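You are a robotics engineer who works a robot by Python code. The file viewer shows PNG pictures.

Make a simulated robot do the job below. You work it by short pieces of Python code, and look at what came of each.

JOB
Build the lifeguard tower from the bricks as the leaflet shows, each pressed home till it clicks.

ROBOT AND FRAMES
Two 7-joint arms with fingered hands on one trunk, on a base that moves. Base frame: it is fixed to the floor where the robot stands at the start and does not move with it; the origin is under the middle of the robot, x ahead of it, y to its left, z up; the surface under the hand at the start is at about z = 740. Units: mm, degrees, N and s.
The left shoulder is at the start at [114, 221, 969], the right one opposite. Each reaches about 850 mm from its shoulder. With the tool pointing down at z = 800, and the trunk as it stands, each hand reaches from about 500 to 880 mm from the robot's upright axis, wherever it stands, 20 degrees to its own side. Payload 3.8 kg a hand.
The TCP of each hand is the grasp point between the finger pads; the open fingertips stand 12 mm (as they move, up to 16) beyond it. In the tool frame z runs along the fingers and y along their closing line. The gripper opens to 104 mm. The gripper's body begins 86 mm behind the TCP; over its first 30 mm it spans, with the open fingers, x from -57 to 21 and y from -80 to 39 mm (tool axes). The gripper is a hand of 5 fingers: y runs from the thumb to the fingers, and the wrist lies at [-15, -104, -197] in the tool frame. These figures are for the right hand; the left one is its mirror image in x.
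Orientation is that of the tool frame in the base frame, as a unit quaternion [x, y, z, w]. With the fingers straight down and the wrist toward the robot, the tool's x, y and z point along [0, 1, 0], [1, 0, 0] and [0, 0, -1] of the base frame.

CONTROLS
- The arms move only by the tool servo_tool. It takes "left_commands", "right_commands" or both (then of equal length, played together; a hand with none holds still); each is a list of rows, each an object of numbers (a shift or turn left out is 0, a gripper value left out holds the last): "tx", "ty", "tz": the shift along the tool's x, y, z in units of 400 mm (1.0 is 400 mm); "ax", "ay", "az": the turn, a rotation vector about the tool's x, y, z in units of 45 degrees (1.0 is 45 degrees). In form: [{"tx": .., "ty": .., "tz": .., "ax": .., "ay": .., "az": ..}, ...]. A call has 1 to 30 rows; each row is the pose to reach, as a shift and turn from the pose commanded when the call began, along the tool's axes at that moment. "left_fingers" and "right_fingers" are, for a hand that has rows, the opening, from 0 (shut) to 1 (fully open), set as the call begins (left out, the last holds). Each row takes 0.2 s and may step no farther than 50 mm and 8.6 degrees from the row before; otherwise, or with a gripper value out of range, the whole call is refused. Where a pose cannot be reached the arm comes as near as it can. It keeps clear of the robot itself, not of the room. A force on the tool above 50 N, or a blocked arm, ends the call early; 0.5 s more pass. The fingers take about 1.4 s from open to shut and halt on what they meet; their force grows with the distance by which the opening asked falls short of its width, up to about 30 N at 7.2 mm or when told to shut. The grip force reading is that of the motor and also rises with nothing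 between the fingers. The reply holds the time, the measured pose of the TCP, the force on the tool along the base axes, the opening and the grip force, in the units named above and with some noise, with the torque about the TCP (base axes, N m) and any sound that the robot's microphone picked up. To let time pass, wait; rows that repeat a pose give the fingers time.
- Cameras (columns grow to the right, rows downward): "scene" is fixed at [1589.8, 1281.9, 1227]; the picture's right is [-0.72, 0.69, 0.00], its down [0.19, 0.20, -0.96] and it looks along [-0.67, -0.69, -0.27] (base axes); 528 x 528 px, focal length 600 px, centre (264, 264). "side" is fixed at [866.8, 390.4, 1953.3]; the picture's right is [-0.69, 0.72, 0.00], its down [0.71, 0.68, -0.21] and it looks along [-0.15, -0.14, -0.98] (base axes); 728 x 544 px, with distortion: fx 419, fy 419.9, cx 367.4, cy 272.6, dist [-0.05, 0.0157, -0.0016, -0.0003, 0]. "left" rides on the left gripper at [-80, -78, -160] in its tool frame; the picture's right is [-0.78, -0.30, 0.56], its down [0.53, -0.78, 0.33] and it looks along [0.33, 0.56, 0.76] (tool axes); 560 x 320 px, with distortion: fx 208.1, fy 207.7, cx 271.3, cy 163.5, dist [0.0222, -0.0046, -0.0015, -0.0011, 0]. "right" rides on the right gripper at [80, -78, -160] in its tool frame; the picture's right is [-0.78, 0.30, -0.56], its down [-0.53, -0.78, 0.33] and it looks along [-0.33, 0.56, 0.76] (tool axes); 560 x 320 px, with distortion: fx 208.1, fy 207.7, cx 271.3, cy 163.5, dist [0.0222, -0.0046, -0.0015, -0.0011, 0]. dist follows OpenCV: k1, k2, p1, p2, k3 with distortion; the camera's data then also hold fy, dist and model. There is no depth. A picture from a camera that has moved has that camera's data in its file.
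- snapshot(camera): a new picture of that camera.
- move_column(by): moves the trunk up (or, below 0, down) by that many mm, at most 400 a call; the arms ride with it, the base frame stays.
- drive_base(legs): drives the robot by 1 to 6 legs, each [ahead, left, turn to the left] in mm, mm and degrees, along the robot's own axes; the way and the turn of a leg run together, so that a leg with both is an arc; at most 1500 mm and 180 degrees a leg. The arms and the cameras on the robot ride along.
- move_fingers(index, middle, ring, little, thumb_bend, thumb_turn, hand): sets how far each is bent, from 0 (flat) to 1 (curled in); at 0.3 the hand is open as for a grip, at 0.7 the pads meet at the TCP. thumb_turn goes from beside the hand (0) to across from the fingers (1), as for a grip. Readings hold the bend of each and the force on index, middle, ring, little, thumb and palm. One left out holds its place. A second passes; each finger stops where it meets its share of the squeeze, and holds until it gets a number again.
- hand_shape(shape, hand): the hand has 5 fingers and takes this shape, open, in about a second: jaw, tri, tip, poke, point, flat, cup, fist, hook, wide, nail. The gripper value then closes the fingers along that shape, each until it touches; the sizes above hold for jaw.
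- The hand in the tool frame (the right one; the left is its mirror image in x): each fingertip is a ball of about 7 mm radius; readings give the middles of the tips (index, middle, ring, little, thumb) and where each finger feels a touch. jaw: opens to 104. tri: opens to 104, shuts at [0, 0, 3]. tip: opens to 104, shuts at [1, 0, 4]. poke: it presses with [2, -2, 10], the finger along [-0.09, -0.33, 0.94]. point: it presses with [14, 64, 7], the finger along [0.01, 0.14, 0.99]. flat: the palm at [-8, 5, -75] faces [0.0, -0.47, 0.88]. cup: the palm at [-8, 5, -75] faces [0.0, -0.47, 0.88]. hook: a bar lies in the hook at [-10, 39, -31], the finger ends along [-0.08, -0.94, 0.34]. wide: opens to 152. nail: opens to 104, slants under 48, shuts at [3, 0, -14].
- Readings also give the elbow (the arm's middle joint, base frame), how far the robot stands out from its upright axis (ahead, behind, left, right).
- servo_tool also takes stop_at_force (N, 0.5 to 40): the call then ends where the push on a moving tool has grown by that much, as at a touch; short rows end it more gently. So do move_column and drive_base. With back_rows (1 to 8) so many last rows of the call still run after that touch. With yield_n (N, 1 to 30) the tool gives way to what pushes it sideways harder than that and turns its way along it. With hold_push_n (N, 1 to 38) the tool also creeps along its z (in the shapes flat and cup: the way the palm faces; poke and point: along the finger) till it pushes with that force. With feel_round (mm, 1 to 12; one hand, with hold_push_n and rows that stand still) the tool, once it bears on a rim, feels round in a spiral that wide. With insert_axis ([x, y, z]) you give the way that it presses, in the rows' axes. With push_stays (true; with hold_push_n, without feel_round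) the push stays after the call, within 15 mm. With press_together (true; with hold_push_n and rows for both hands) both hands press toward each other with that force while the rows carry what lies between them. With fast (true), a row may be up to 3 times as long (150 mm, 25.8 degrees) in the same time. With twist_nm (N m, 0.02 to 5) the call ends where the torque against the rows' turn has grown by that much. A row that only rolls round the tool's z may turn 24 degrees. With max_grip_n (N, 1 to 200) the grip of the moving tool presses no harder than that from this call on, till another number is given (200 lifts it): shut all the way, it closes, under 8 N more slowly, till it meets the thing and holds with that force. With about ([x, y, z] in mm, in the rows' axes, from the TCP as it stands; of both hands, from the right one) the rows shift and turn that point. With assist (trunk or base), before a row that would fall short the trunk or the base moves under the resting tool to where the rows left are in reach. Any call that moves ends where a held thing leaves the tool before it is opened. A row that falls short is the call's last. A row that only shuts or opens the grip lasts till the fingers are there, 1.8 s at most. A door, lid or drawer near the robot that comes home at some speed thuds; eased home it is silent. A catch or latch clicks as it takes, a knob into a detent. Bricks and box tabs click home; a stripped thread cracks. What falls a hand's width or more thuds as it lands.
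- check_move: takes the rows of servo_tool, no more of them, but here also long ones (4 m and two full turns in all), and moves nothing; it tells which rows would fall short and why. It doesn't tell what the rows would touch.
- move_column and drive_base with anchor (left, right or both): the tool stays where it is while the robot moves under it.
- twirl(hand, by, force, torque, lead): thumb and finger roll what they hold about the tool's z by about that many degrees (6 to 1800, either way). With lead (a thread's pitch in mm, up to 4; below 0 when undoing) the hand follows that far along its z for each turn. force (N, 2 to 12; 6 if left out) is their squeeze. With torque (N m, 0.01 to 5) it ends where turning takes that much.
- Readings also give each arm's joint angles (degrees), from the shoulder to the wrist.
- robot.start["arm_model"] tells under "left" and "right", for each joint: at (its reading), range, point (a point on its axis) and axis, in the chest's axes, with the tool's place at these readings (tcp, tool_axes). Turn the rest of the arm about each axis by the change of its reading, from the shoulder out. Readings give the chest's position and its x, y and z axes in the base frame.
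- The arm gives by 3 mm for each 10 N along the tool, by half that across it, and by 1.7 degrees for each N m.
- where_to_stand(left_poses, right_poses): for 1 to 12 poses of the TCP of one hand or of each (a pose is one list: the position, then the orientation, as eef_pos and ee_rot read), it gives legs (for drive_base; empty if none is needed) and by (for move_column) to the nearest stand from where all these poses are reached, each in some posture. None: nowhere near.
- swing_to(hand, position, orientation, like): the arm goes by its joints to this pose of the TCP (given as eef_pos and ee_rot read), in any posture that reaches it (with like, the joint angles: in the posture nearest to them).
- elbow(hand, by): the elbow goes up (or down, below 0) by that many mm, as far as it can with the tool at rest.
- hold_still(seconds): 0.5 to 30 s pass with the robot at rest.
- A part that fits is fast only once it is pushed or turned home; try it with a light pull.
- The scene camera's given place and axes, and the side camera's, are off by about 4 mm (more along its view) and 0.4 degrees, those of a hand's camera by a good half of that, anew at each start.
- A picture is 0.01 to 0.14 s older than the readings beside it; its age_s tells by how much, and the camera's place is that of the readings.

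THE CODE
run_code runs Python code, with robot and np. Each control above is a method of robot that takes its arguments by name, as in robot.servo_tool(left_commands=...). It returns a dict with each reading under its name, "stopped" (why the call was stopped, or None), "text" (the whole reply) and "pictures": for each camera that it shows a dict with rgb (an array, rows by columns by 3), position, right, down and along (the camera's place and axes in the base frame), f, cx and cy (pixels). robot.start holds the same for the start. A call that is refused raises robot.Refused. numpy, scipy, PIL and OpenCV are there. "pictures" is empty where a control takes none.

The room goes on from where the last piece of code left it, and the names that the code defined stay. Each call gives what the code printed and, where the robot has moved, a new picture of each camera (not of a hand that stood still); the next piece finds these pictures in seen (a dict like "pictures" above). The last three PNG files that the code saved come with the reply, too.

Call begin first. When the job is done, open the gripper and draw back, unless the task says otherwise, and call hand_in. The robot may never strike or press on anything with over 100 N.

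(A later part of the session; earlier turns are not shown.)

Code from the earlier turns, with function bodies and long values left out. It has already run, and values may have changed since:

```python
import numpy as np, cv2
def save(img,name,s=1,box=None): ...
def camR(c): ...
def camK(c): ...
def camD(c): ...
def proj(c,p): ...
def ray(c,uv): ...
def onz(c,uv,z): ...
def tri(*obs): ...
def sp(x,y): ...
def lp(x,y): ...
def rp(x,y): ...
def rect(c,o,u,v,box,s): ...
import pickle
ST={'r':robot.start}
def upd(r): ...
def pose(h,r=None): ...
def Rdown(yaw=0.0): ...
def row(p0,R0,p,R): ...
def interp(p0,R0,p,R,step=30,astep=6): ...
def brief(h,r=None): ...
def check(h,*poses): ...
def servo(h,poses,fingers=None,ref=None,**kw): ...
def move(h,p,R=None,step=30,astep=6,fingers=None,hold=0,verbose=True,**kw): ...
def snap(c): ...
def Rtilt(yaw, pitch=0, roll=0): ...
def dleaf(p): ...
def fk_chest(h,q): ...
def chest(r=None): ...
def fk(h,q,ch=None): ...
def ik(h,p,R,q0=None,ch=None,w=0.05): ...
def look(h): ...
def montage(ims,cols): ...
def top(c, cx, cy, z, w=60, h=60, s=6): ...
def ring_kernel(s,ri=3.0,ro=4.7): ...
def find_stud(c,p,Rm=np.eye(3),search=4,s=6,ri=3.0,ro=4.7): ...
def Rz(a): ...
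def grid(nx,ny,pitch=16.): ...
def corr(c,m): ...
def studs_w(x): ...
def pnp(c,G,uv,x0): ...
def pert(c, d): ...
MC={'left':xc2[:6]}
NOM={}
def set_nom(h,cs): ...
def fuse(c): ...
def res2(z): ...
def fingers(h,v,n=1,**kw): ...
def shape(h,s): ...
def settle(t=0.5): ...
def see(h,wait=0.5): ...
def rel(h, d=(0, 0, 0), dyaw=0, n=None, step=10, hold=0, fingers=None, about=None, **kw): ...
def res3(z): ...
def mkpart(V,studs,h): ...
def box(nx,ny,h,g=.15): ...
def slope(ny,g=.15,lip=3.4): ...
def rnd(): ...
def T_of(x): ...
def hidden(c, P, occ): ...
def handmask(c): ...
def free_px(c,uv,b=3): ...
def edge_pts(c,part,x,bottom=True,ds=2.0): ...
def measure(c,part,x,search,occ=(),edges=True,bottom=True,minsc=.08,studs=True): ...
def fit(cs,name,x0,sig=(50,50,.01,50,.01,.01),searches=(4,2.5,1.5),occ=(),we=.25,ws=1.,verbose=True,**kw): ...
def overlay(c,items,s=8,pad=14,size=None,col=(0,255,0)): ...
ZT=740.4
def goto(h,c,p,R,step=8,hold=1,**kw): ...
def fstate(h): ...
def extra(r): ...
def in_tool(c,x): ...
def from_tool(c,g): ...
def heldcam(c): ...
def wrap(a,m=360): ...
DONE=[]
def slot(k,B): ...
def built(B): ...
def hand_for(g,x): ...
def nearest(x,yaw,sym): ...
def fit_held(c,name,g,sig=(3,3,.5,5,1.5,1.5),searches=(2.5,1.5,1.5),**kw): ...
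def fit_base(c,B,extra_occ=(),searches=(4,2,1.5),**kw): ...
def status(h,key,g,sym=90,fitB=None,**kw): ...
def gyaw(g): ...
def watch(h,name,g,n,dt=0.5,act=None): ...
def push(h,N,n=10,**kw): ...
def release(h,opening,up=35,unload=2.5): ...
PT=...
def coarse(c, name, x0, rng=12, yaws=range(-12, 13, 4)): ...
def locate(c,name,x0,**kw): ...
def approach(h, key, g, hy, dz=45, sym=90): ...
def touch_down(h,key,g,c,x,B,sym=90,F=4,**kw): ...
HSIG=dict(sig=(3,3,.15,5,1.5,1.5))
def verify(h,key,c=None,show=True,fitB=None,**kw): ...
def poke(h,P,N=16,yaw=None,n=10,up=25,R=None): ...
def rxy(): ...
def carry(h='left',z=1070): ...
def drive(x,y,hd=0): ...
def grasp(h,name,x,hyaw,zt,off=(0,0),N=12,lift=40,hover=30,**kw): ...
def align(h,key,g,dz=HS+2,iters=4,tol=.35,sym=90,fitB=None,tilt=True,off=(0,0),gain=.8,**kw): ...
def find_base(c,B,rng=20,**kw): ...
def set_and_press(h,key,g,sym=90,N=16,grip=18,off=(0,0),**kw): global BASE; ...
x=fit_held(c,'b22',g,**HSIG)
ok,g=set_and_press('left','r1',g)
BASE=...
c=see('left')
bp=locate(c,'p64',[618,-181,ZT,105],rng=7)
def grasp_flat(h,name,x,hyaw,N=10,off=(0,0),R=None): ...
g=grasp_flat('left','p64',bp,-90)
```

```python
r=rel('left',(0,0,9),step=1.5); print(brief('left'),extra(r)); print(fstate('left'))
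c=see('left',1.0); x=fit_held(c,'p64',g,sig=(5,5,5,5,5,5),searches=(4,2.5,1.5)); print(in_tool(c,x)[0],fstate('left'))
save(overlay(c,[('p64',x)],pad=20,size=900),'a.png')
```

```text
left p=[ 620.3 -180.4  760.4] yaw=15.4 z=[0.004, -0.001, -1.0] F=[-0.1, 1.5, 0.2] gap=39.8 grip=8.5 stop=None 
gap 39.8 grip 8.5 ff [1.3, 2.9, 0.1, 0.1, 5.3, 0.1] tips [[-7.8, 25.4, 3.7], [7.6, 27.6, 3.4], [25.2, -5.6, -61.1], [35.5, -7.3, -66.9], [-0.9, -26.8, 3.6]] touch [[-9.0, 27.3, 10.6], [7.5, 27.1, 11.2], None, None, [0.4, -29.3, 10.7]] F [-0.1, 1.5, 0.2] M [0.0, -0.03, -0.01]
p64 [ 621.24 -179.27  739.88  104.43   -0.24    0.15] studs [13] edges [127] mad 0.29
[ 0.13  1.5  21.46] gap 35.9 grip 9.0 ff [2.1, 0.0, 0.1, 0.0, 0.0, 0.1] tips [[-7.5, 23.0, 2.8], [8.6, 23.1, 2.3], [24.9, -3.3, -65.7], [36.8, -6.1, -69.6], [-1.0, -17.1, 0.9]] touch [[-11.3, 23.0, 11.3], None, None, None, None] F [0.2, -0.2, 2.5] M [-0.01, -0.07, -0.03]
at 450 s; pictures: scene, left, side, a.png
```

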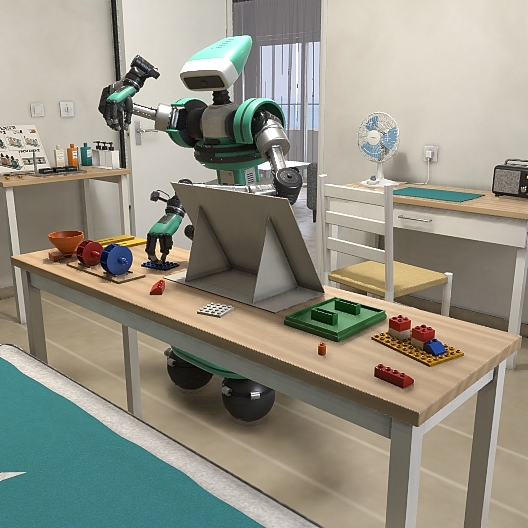

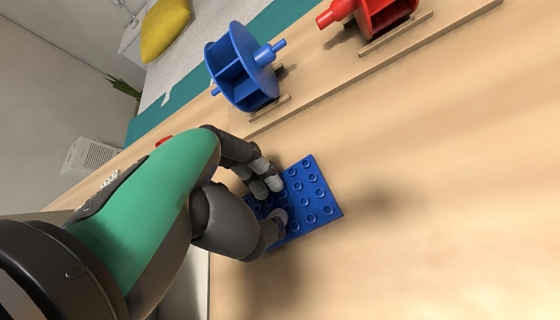

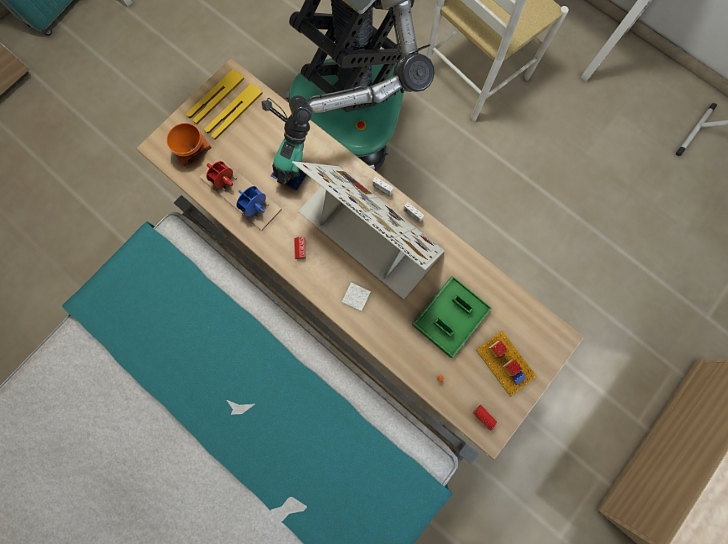

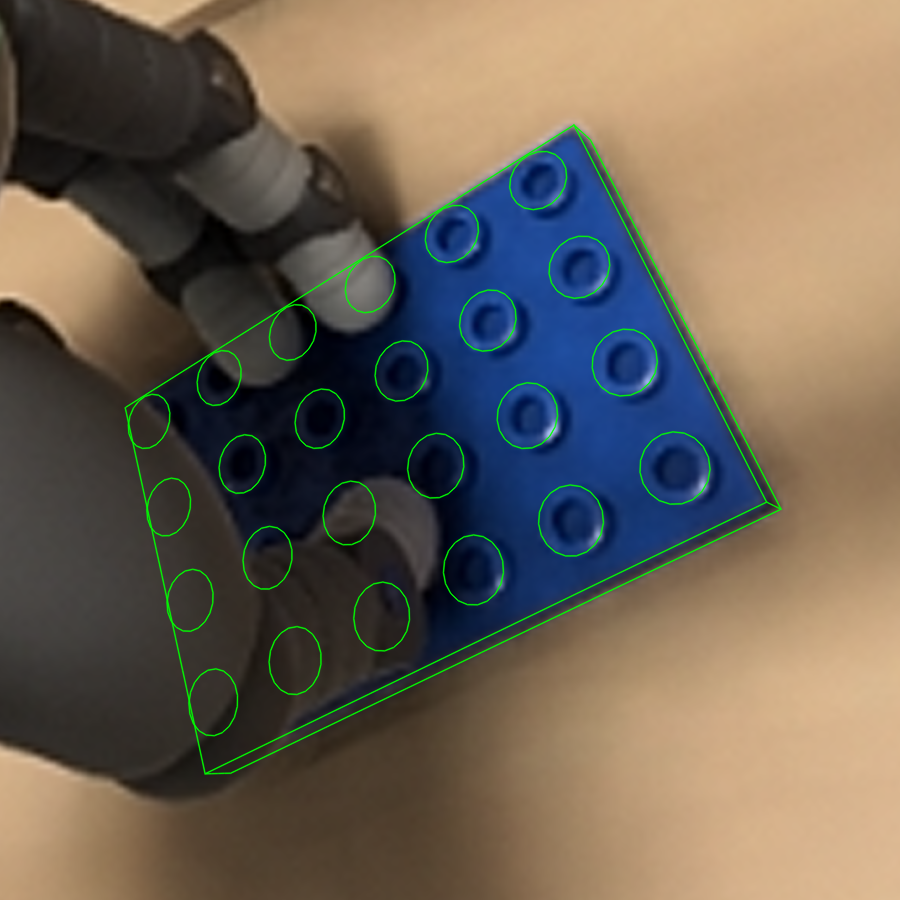

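```python
fingers('left',0.4,2); rel('left',(0,0,45),step=6); fingers('left',0.76)
shape('left','nail'); ims=[]
for v in (0.74,0.70,0.665,0.63,0.595,0.56,0.52,0.48):
    fingers('left',v,3); r=settle(.5); t=r['left_fingertips']; print(v,r['left_finger_gap'],t[0],t[4])
    if v in(0.70,0.63,0.56,0.48): ims.append(cv2.resize(snap('left')['rgb'][120:290,200:330],None,fx=3,fy=3,interpolation=cv2.INTER_CUBIC))
save(np.hstack(ims),'a.png')
c=see('left'); bp=locate(c,'p64',bp,rng=7)
```

```text
0.74 75.2 [-0.4, 45.3, 4.2] [0.2, -47.1, 2.8]
0.7 72.3 [-0.2, 43.4, 3.7] [0.0, -43.4, 2.9]
0.665 69.9 [-0.2, 41.4, 2.1] [2.2, -41.6, 0.7]
0.63 65.1 [0.0, 38.4, -1.9] [0.2, -40.6, -1.7]
0.595 62.1 [0.0, 37.7, -3.3] [0.0, -38.5, -3.8]
0.56 58.5 [0.6, 35.6, -5.7] [-0.3, -36.5, -7.3]
0.52 54.5 [0.1, 33.6, -9.6] [0.9, -35.0, -9.9]
0.48 49.9 [-0.9, 31.5, -12.1] [-0.1, -33.1, -13.0]
p64 [ 620.66 -179.46  740.4   104.48   -0.     -0.  ] studs [22] edges [181] mad 0.31
at 470 s; pictures: scene, left, side, a.png
```

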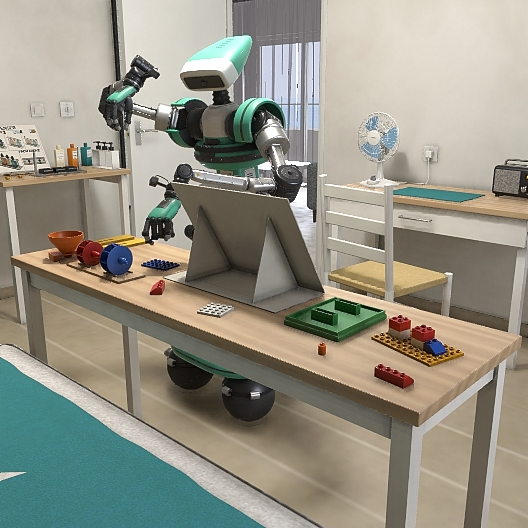

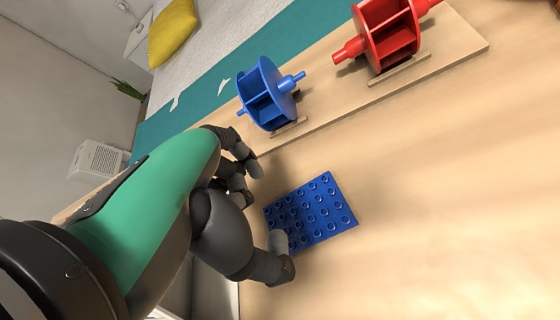

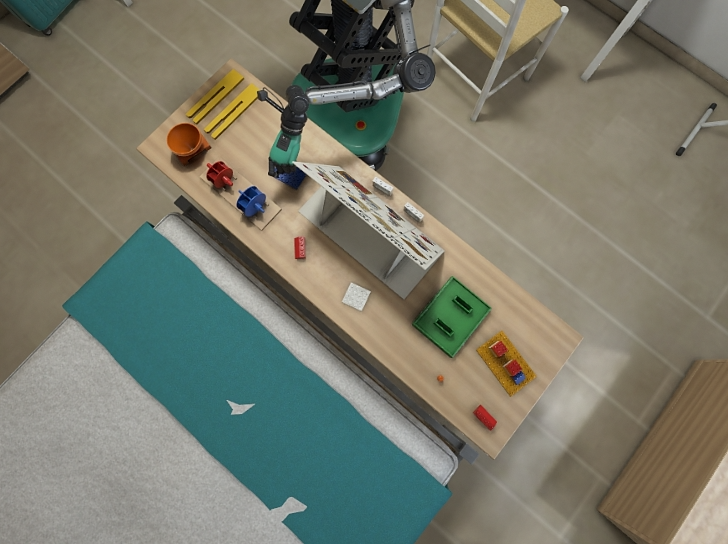

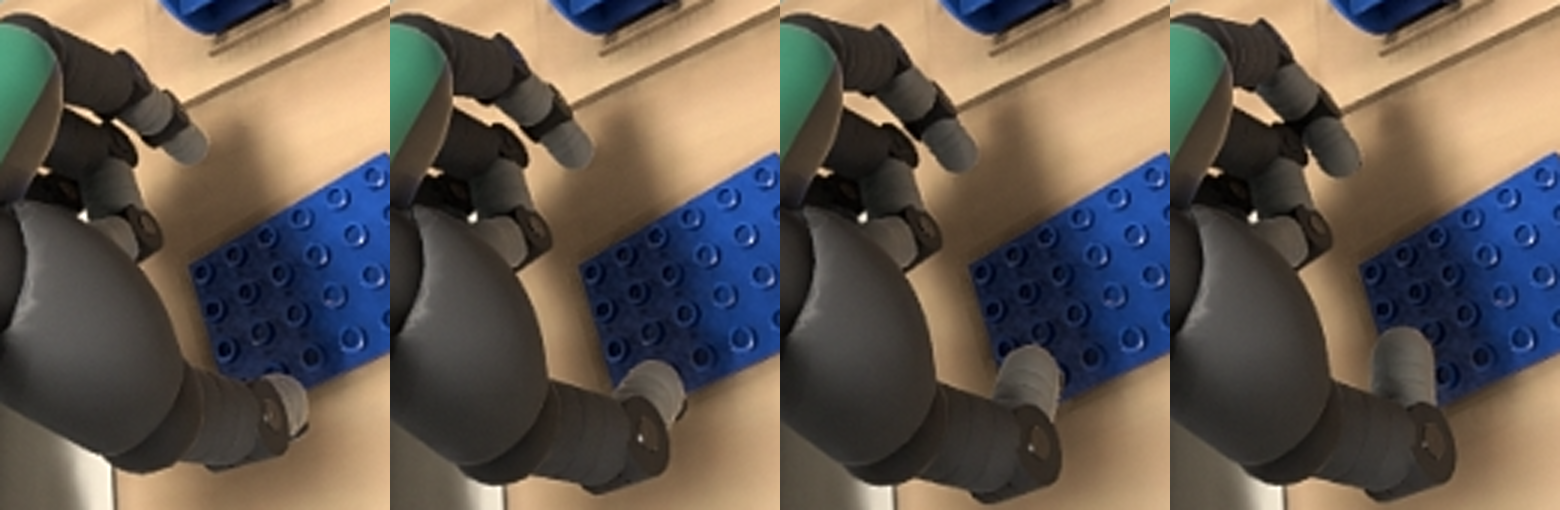

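```python
shape('left','tri'); fingers('left',0.76)
move('left',[520,-240,830],Rdown(-40),hold=1); c1=see('left')
for p,y in [([428,-260,748],-86.6),([455,-260,753],-86.6),([560,-200,753],14)]:
    q,e=ik('left',np.array(p,float),Rdown(y)); print(p,y,q,round(e,1),fk('left',q)[2][[3,5]].tolist())
move('left',[470,-290,820],Rdown(-86),hold=1); c2=see('left'); print(ST['r']['left_joint angles'])
def tedge(c,ys,x0,w=25):
    out=[]
    for y in ys:
        im=rect(c,np.array([x0,y,ZT]),np.array([1.,0,0]),np.array([0,1.,0]),(-w,-3,w,3),4).astype(float).mean(0)
        gr=np.linalg.norm(im[4:]-im[:-4],axis=1); k=gr.argmax(); out.append((y,x0-w+(k+2)/4,round(gr[k])))
    return out
for c_ in(c1,c2): print(tedge(c_,[-400,-360,-320,-280,-240,-200],445))
save(np.vstack([top(c1,460,-300,ZT,130,50,5),top(c2,460,-300,ZT,130,50,5)]),'a.png')
```

```text
left p=[ 520.6 -241.8  831. ] yaw=-39.7 z=[-0.004, 0.003, -1.0] F=[0.3, -0.7, -0.1] gap=79.7 grip=0.1 stop=None
[428, -260, 748] -86.6 [ 16.03  66.15 -27.68 114.3   92.85 -62.93 -63.62] 0.0 [[151.68817822756483, 0.3094789324464955, 1001.095352184102], [436.78883671828487, -154.85081908052587, 945.2097229147525]]
[455, -260, 753] -86.6 [ 22.04  61.41 -29.2  109.33  91.68 -67.61 -63.83] 0.0 [[169.23575342796602, -11.58627794803266, 984.7725627200873], [463.7884859035511, -154.85054864465116, 950.2096424469231]]
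[560, -200, 753] 14 [ 18.79  49.67 -25.15 113.84  20.89 -71.29  51.11] 0.0 [[169.80955459994783, -46.60172420605846, 936.2982037389661], [455.04266926295645, -210.72153340774076, 950.2158325370774]]
left p=[ 468.7 -290.2  819.4] yaw=-86.2 z=[-0.002, -0.008, -1.0] F=[0.7, 0.4, 0.5] gap=79.7 grip=0.0 stop=None
[32.7, 60.6, -31.5, 113.8, 93.0, -72.7, -53.4]
[(-400, np.float64(448.75), 59), (-360, np.float64(446.25), 62), (-320, np.float64(443.75), 53), (-280, np.float64(441.25), 63), (-240, np.float64(436.25), 69), (-200, np.float64(433.75), 48)]
[(-400, np.float64(448.0), 48), (-360, np.float64(445.5), 54), (-320, np.float64(442.75), 55), (-280, np.float64(440.5), 51), (-240, np.float64(438.25), 50), (-200, np.float64(435.5), 46)]
at 478 s; pictures: scene, left, side, a.png
```

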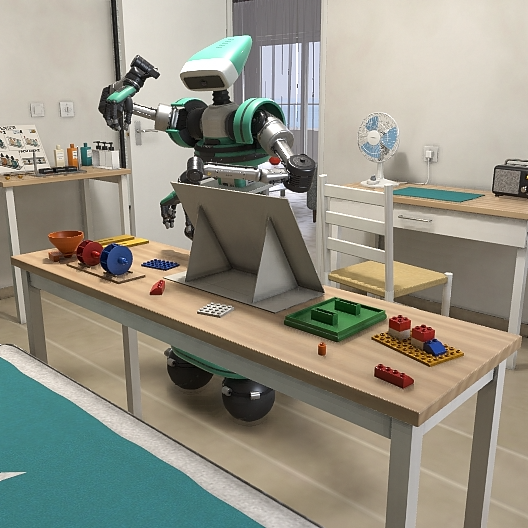

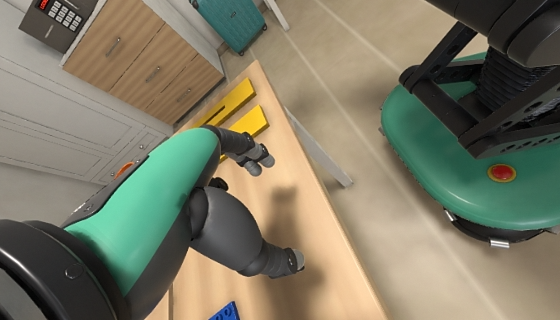

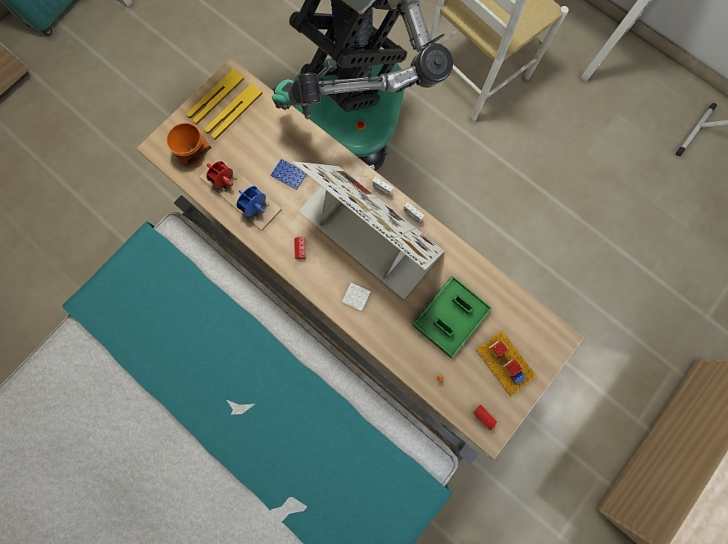

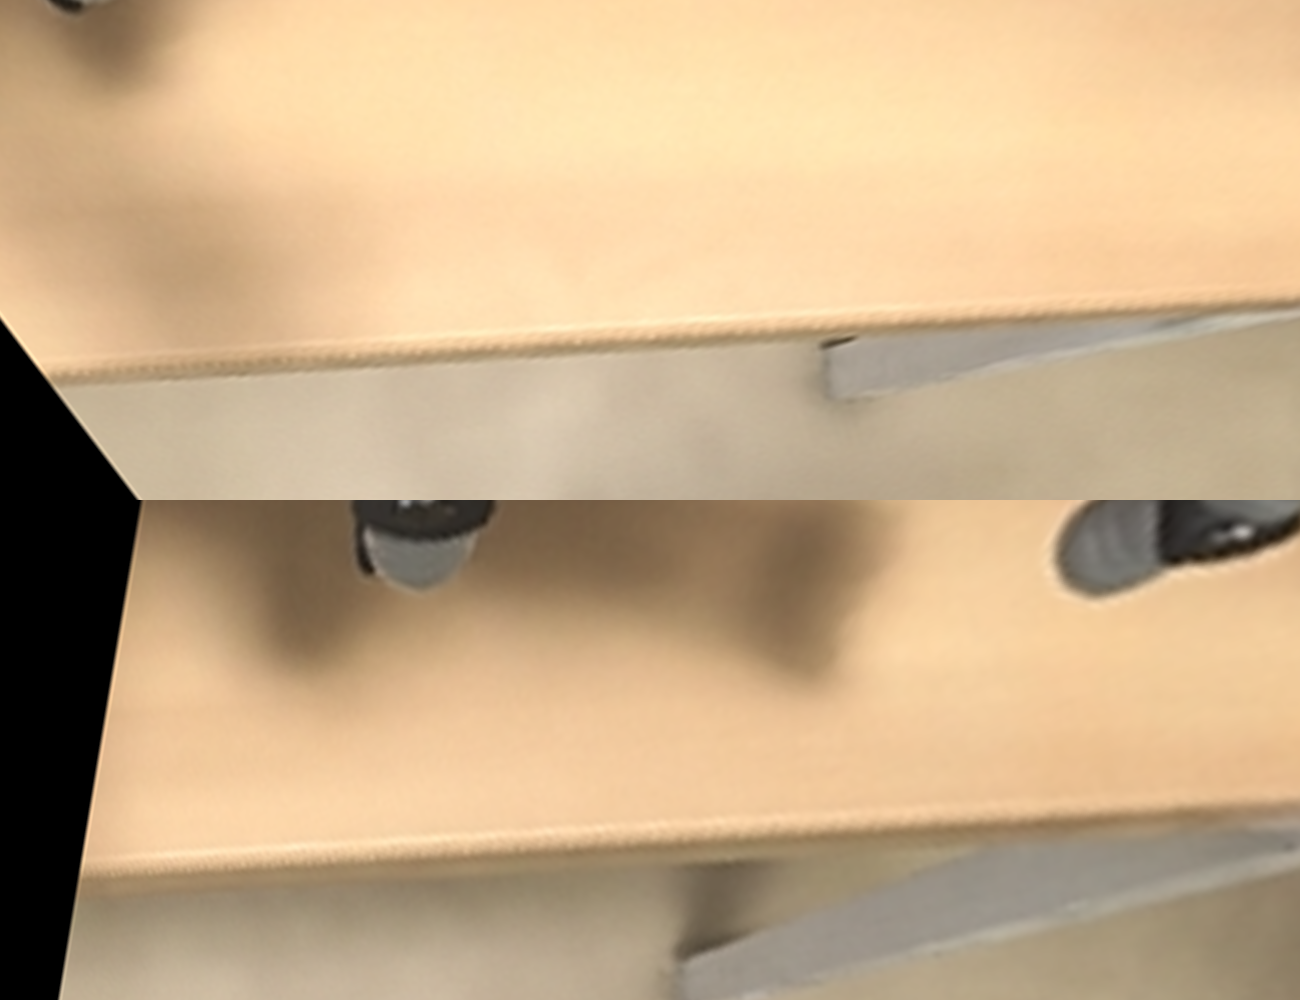

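```python
def grasp_flat(h,name,x,hyaw,N=4,off=(0,0),P=6,hover=40):
    def tgt(x,dz): return np.r_[x[:2],x[2]+dz]+Rz(x[3])@np.r_[off,0],Rdown(x[3]+hyaw)
    r=move(h,*tgt(x,hover),step=15,hold=1,verbose=False,stop_at_force=5)
    if r['stopped']: print('STOP',r['stopped']); return None
    c=see(h); x=fit(c,name,x); r=goto(h,c,*tgt(x,16),step=5,stop_at_force=4)
    if r['stopped']: print('STOP',r['stopped']); return None
    c=see(h); x=fit(c,name,x); p,R=tgt(x,16); print('off',p-c['tcp'][0])
    if np.linalg.norm((p-c['tcp'][0])[:2])>1.2: goto(h,c,p,R,stop_at_force=4)
    r=rel(h,(0,0,-8),step=.7,stop_at_force=2.5); push(h,P,5); print(fstate(h))
    r=fingers(h,0.0,3,max_grip_n=N,hold_push_n=P); settle(1.0); print(brief(h)); print(fstate(h),extra(r))
    c=see(h); x=fit(heldcam(c),name,x,sig=(50,50,.3,50,2,2)); g=in_tool(c,x); print('gripped',g[0]); save(overlay(c,[(name,x)],pad=20,size=900),'a.png')
    return g
move('left',[600,-200,830],Rdown(14))
fingers('left',0.72)
g=grasp_flat('left','p64',bp,-90,N=4,P=6)
```

```text
left p=[ 600.3 -199.2  831.9] yaw=14.2 z=[0.008, 0.001, -1.0] F=[-0.5, -0.7, 0.3] gap=79.7 grip=0.1 stop=None
p64 [ 620.5  -179.32  740.4   104.49   -0.      0.  ] studs [21] edges [146] mad 0.3
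p64 [ 620.61 -179.62  740.4   104.49   -0.      0.  ] studs [19] edges [113] mad 0.2
off [ 0.01  0.72 -0.38]
push 6 left p=[ 621.5 -180.5  752.3] yaw=14.5 z=[0.003, 0.008, -1.0] F=[0.9, 0.3, 5.1] gap=75.6 grip=0.0 stop=None | 
gap 75.6 grip 0.0 ff [0.0, 5.6, 0.1, 0.0, 0.0, 0.0] tips [[-7.7, 44.9, 4.4], [9.4, 43.8, 3.7], [24.9, -7.2, -55.8], [36.0, -7.5, -62.3], [-0.5, -45.2, 2.8]] touch [None, [9.5, 44.8, 11.9], None, None, None] F [0.9, 0.3, 5.1] M [0.08, -0.23, -0.02]
left p=[ 622.3 -178.6  752.3] yaw=14.6 z=[-0.0, 0.003, -1.0] F=[0.4, -0.5, 5.7] gap=59.7 grip=3.9 stop=None
gap 59.7 grip 3.9 ff [2.6, 2.9, 0.0, 0.1, 4.0, 0.0] tips [[-8.8, 37.0, 4.3], [9.0, 37.5, 3.9], [24.8, -5.7, -62.1], [35.7, -7.1, -68.5], [1.0, -38.0, 2.4]] touch [[-10.4, 36.4, 9.8], [10.5, 33.7, 8.8], None, None, [-1.4, -35.1, 7.4]] F [0.4, -0.5, 5.7] M [0.01, -0.07, -0.01] 
p64 [ 621.56 -179.19  740.2   104.6    -0.35    0.17] studs [17] edges [105] mad 0.32
gripped [ 0.11 -0.14 11.37]
at 495 s; pictures: scene, left, side, a.png
```

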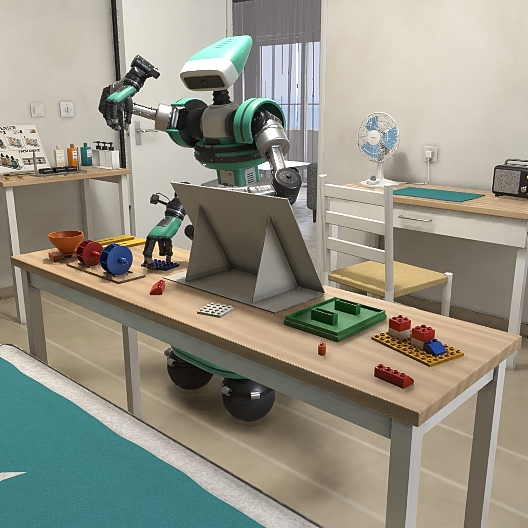

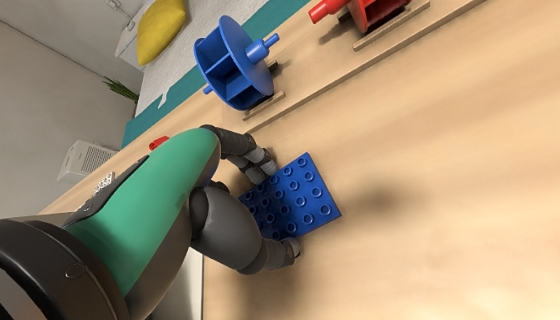

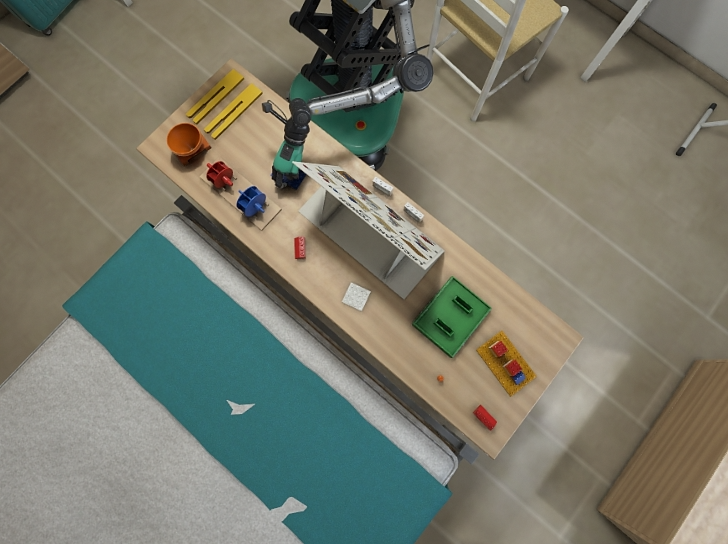

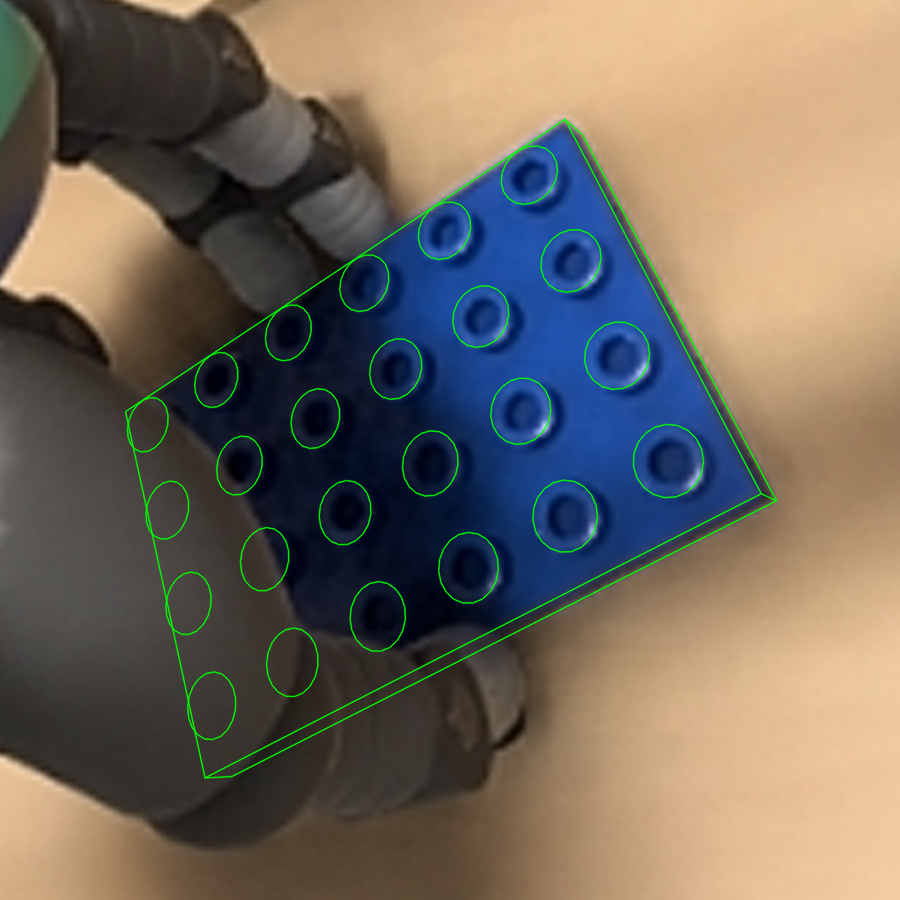

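```python
r=rel('left',(0,0,4.5),step=.9); print(brief('left'),extra(r)); 
for i in range(4):
    c=see('left',1.0); x=fit_held(c,'p64',g,sig=(5,5,5,5,5,5),searches=(3,2.5,1.5)); print(in_tool(c,x)[0],fstate('left'))
    if ST['r']['left_finger_gap']<55: break
```

```text
left p=[ 620.6 -179.8  752.6] yaw=14.6 z=[-0.006, 0.002, -1.0] F=[-0.8, 0.1, 1.9] gap=59.2 grip=3.8 stop=None 
p64 [ 620.15 -179.2   739.41  104.57   -0.17    0.14] studs [16] edges [106] mad 0.25
[ 0.18  0.09 13.05] gap 58.8 grip 4.0 ff [1.3, 1.6, 0.0, 0.0, 2.7, 0.0] tips [[-8.8, 35.7, 4.1], [9.3, 36.1, 3.9], [24.8, -5.7, -62.1], [35.7, -7.1, -68.5], [-0.8, -36.0, 3.4]] touch [[-8.9, 31.0, 7.0], [8.7, 31.6, 7.4], None, None, [0.5, -32.1, 6.6]] F [0.2, -0.4, 1.3] M [0.01, 0.0, 0.01]
p64 [ 620.23 -178.99  739.09  104.53   -0.17    0.25] studs [17] edges [106] mad 0.25
[ 0.13 -0.13 13.43] gap 57.7 grip 4.3 ff [1.8, 1.9, 0.0, 0.1, 3.3, 0.0] tips [[-8.8, 35.7, 4.1], [9.3, 36.1, 3.9], [24.7, -5.5, -63.1], [37.0, -6.9, -67.9], [-0.8, -36.0, 3.4]] touch [[-8.7, 31.3, 6.4], [8.6, 31.1, 7.2], None, None, [0.2, -33.2, 6.6]] F [0.6, 1.4, 2.7] M [-0.02, 0.07, -0.03]
p64 [ 620.17 -179.1   739.18  104.59   -0.06    0.25] studs [17] edges [108] mad 0.24
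[ 0.13 -0.14 13.42] gap 57.7 grip 3.9 ff [1.6, 2.0, 0.0, 0.1, 3.4, 0.0] tips [[-8.8, 35.7, 4.1], [9.3, 36.1, 3.9], [24.7, -5.5, -63.1], [37.0, -6.9, -67.9], [-0.3, -35.5, 3.0]] touch [[-9.5, 30.9, 7.7], [9.0, 31.3, 7.1], None, None, [0.6, -31.8, 8.6]] F [0.8, 0.2, 1.6] M [-0.01, 0.03, -0.03]
p64 [ 620.19 -179.1   739.17  104.57   -0.08    0.19] studs [17] edges [109] mad 0.24
[ 0.13 -0.13 13.43] gap 57.7 grip 4.6 ff [1.5, 2.0, 0.0, 0.0, 3.4, 0.1] tips [[-8.8, 35.7, 4.1], [9.3, 36.1, 3.9], [24.7, -5.5, -63.1], [37.0, -6.9, -67.9], [-0.3, -35.5, 3.0]] touch [[-9.2, 31.9, 6.9], [9.1, 30.3, 6.5], None, None, [0.3, -31.8, 8.0]] F [0.6, 0.0, 2.8] M [-0.05, 0.02, 0.02]
at 500 s; pictures: scene, side
```

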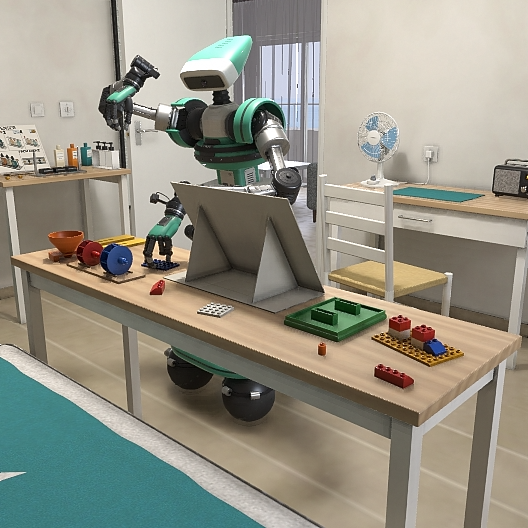

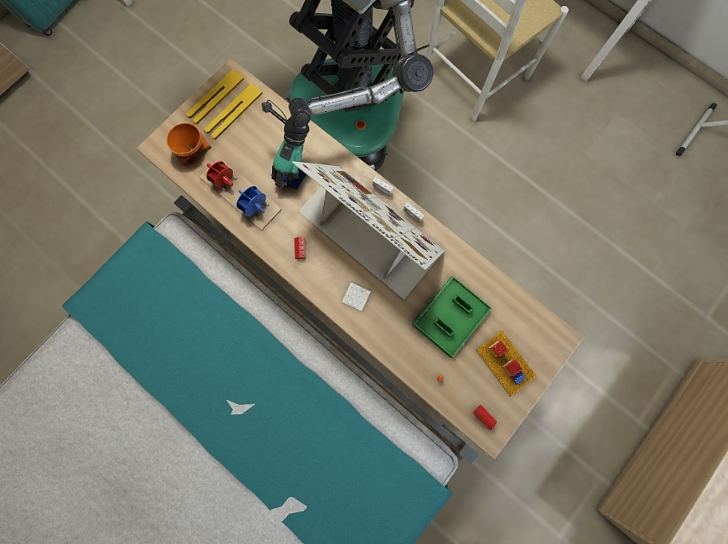

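```python
def slide(h,name,g,d,dyaw=0,P=3,step=4):
    n=int(np.ceil(max(np.hypot(*d)/step,abs(dyaw)/3,1)))
    p,R=pose(h); ax=R.T@np.array([0,0,-1.])
    r=rel(h,(d[0],d[1],0),dyaw,n=n,hold_push_n=P,insert_axis=[float(v) for v in ax]); 
    c=see(h); x0=from_tool(c,g); x0[2]=ZT; x0[4:]=0
    x=fit(heldcam(c),name,x0,searches=(6,3,1.5)); g=in_tool(c,x); print(' ',g[0],ST['r'][h+'_finger_gap'],ST['r'][h+'_contact_force'],extra(r))
    return c,x,g
g=in_tool(c,x)
c,x,g=slide('left','p64',g,(-40,-30),-15)
if np.hypot(*g[0][:2])<5: c,x,g=slide('left','p64',g,(-40,-35),-45)
if np.hypot(*g[0][:2])<5: c,x,g=slide('left','p64',g,(-40,-25),3.6-x[3])
save(overlay(c,[('p64',x)],pad=20,size=900),'a.png')
```

```text
p64 [ 580.99 -209.17  740.4    89.93   -0.      0.  ] studs [16] edges [104] mad 0.26
  [ 0.52  0.06 13.64] 57.6 [0.8, 0.7, 2.6] 
p64 [ 540.9  -243.77  740.4    46.35    0.      0.  ] studs [16] edges [106] mad 0.52
  [ 0.98 -1.29 13.46] 55.0 [-0.1, 0.9, 4.4] 
p64 [ 504.47 -269.37  740.4     9.05    0.      0.  ] studs [16] edges [117] mad 0.47
  [ 4.2  -1.71 16.45] 46.6 [0.3, 0.6, 4.0]
at 511 s; pictures: scene, left, side, a.png
```

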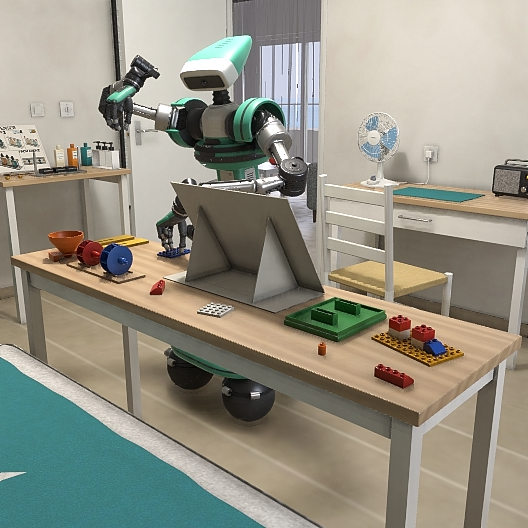

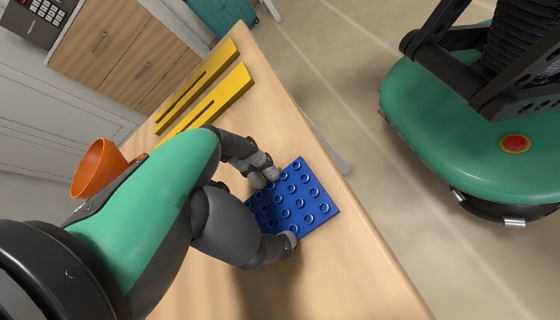

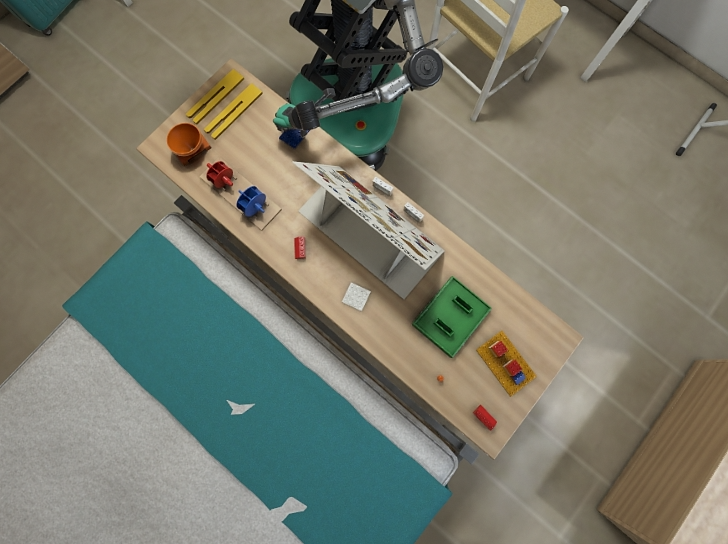

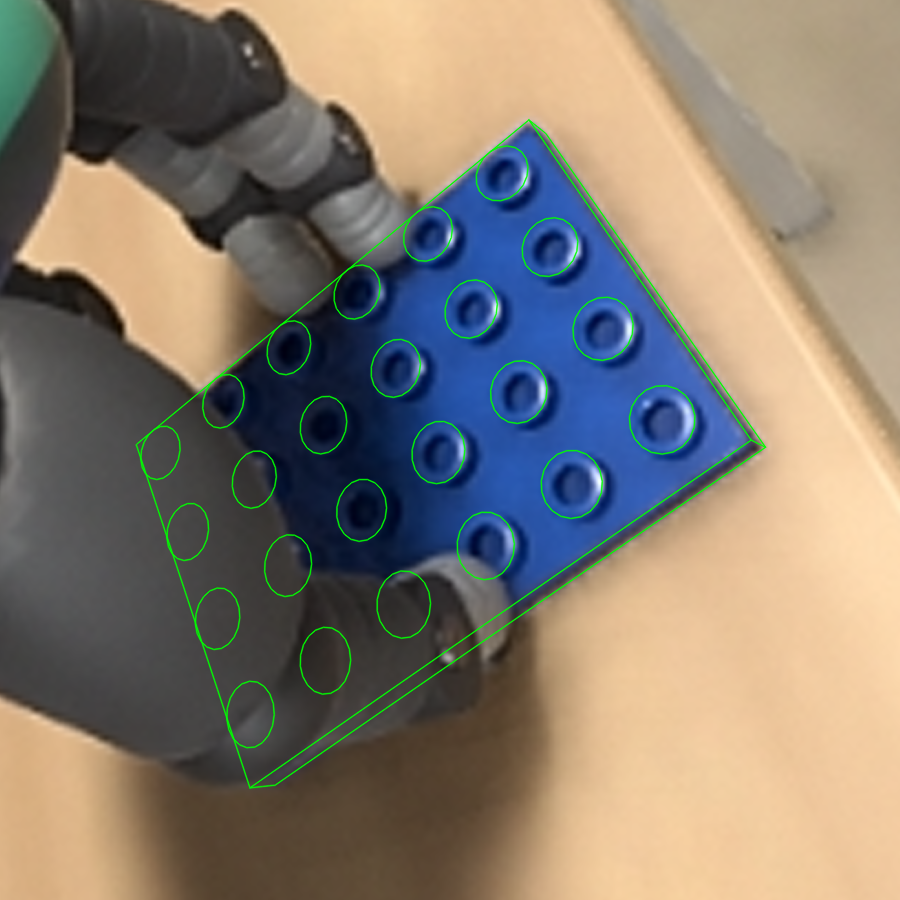

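```python
release('left',0.72,up=25,unload=1.5)
c=see('left'); bp=fit(c,'p64',x,searches=(6,3,1.5))
def xedge(y): return 440.5-0.0625*(y+280)
def cage(h,name,x,hyaw,off=(0,0),v=0.585,hover=30):
    def tgt(x,dz): return np.r_[x[:2],x[2]+dz]+Rz(x[3])@np.r_[off,0],Rdown(x[3]+hyaw)
    r=move(h,*tgt(x,hover),step=15,hold=1,verbose=False,stop_at_force=5)
    if r['stopped']: print('STOP',r['stopped']); return None
    c=see(h); x=fit(c,name,x); r=goto(h,c,*tgt(x,16),step=5,stop_at_force=4)
    if r['stopped']: print('STOP',r['stopped']); return None
    r=rel(h,(0,0,-8),step=.7,stop_at_force=2.5); print(brief(h)[:110])
    r=fingers(h,v,3,max_grip_n=3); settle(.5); print(fstate(h),extra(r))
    c=see(h); x=fit(heldcam(c),name,x); g=in_tool(c,x); print('caged',g[0]); return c,x,g
c,x,g=cage('left','p64',bp,-90,off=(20,0),v=0.6)
c,x,g=slide('left','p64',g,(-25,0),3.6-x[3],P=2)
print('centre inside edge by',x[0]-xedge(x[1]))
save(overlay(c,[('p64',x)],pad=20,size=900),'a.png')
```

```text
open 77.1 [0.3, -0.8, 1.1] 
left p=[ 500.8 -269.9  781.5] yaw=-88.1 z=[0.006, 0.0, -1.0] F=[-0.5, 0.0, -0.4] gap=77.1 grip=0.1 stop=None 
p64 [ 505.35 -269.65  740.4     9.21    0.      0.  ] studs [19] edges [126] mad 0.28
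p64 [ 504.42 -269.39  740.4     9.19    0.      0.  ] studs [23] edges [145] mad 0.29
left p=[ 523.1 -265.3  750.7] yaw=-80.5 z=[0.0, -0.002, -1.0] F=[-0.9, 0.6, 0.6] gap=77.0 grip=0.1 stop=stoppe
gap 60.3 grip 0.5 ff [0.1, 1.3, 0.0, 0.1, 0.4, 0.0] tips [[-9.1, 37.0, 4.2], [9.6, 37.4, 3.6], [24.4, -6.7, -57.4], [37.7, -8.6, -63.5], [0.3, -39.1, 1.6]] touch [None, [10.7, 34.9, 9.1], None, None, [0.6, -32.9, 5.7]] F [0.7, -0.7, 1.7] M [-0.03, -0.04, -0.01] 
p64 [ 503.95 -267.99  740.4     9.27    0.      0.  ] studs [23] edges [133] mad 0.33
caged [-20.45  -1.09  11.13]
p64 [ 480.84 -266.93  740.4     3.83    0.      0.  ] studs [22] edges [138] mad 0.3
  [-19.95  -1.18  11.25] 59.6 [0.7, 0.5, 3.8] 
centre inside edge by 41.15724293935892
at 526 s; pictures: scene, left, side, a.png
```

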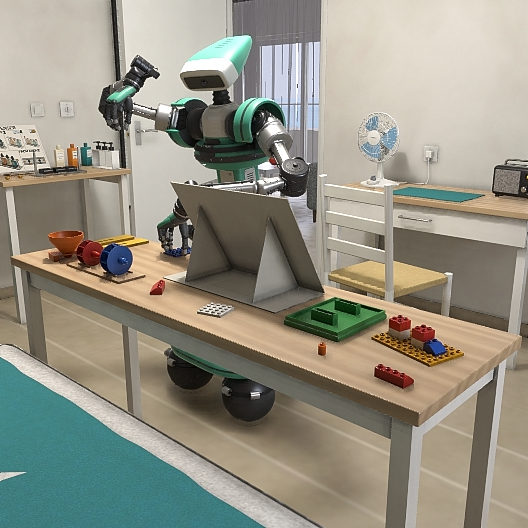

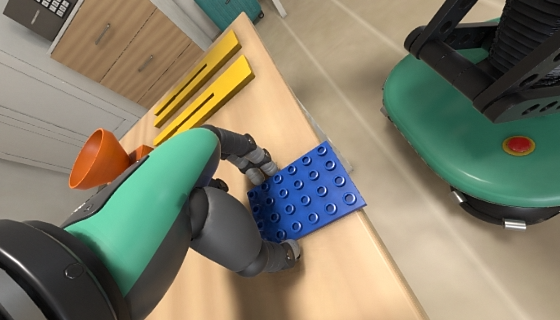

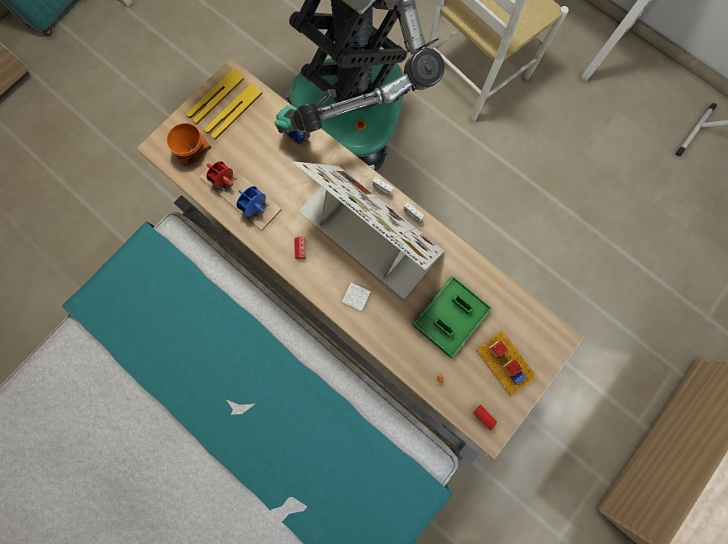

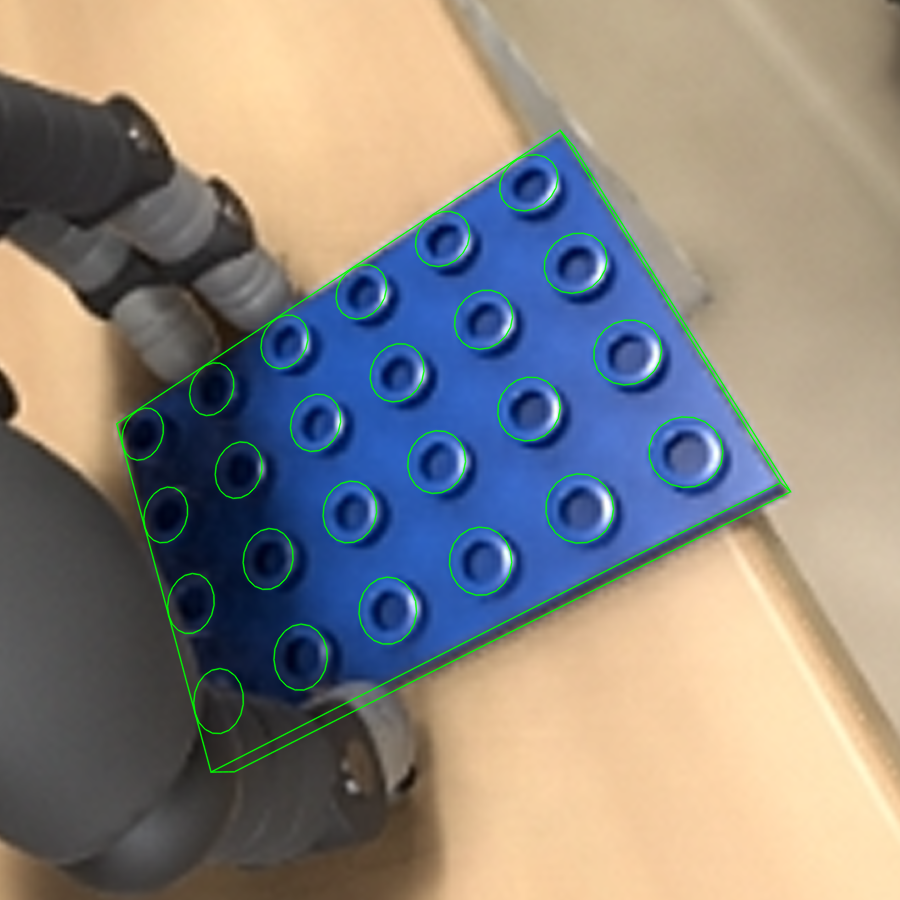

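```python
c,x,g=slide('left','p64',g,(14.5-(x[0]-xedge(x[1])),0),0,P=2,step=2.5)
print('centre inside edge by',x[0]-xedge(x[1]))
release('left',0.73,up=30,unload=1)
c=see('left'); bp=fit(c,'p64',x); print('centre inside edge by',bp[0]-xedge(bp[1]))
move('left',np.r_[bp[:2],ZT+35]+Rz(bp[3])@np.array([-32,0,0]),Rdown(bp[3]-90),step=10,hold=1)
c=see('left'); bp=fit(c,'p64',bp); print(tedge(c,[-330,-215],440,12))
save(overlay(c,[('p64',bp)],pad=30,size=900),'a.png')
```

```text
p64 [ 452.65 -265.8   740.4     3.68    0.      0.  ] studs [22] edges [143] mad 0.33
  [-19.84  -1.26  11.84] 59.6 [0.1, 0.6, 1.4] 
centre inside edge by 13.04106236990151
open 74.0 [1.0, -0.8, 0.4] 
left p=[ 472.3 -264.8  782. ] yaw=-86.3 z=[0.002, 0.002, -1.0] F=[-0.2, -0.2, 0.4] gap=74.0 grip=0.1 stop=None 
p64 [ 452.09 -264.96  740.4     3.82    0.      0.  ] studs [23] edges [161] mad 0.31
centre inside edge by 12.527248970461471
left p=[ 420.1 -267.8  776.6] yaw=-86.3 z=[0.002, 0.002, -1.0] F=[-0.1, -0.2, 0.0] gap=74.0 grip=0.1 stop=None
p64 [ 453.02 -265.29  740.4     3.73    0.      0.  ] studs [13] edges [77] mad 0.23
[(-330, np.float64(443.75), 36), (-215, np.float64(435.75), 16)]
at 536 s; pictures: scene, left, side, a.png
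```

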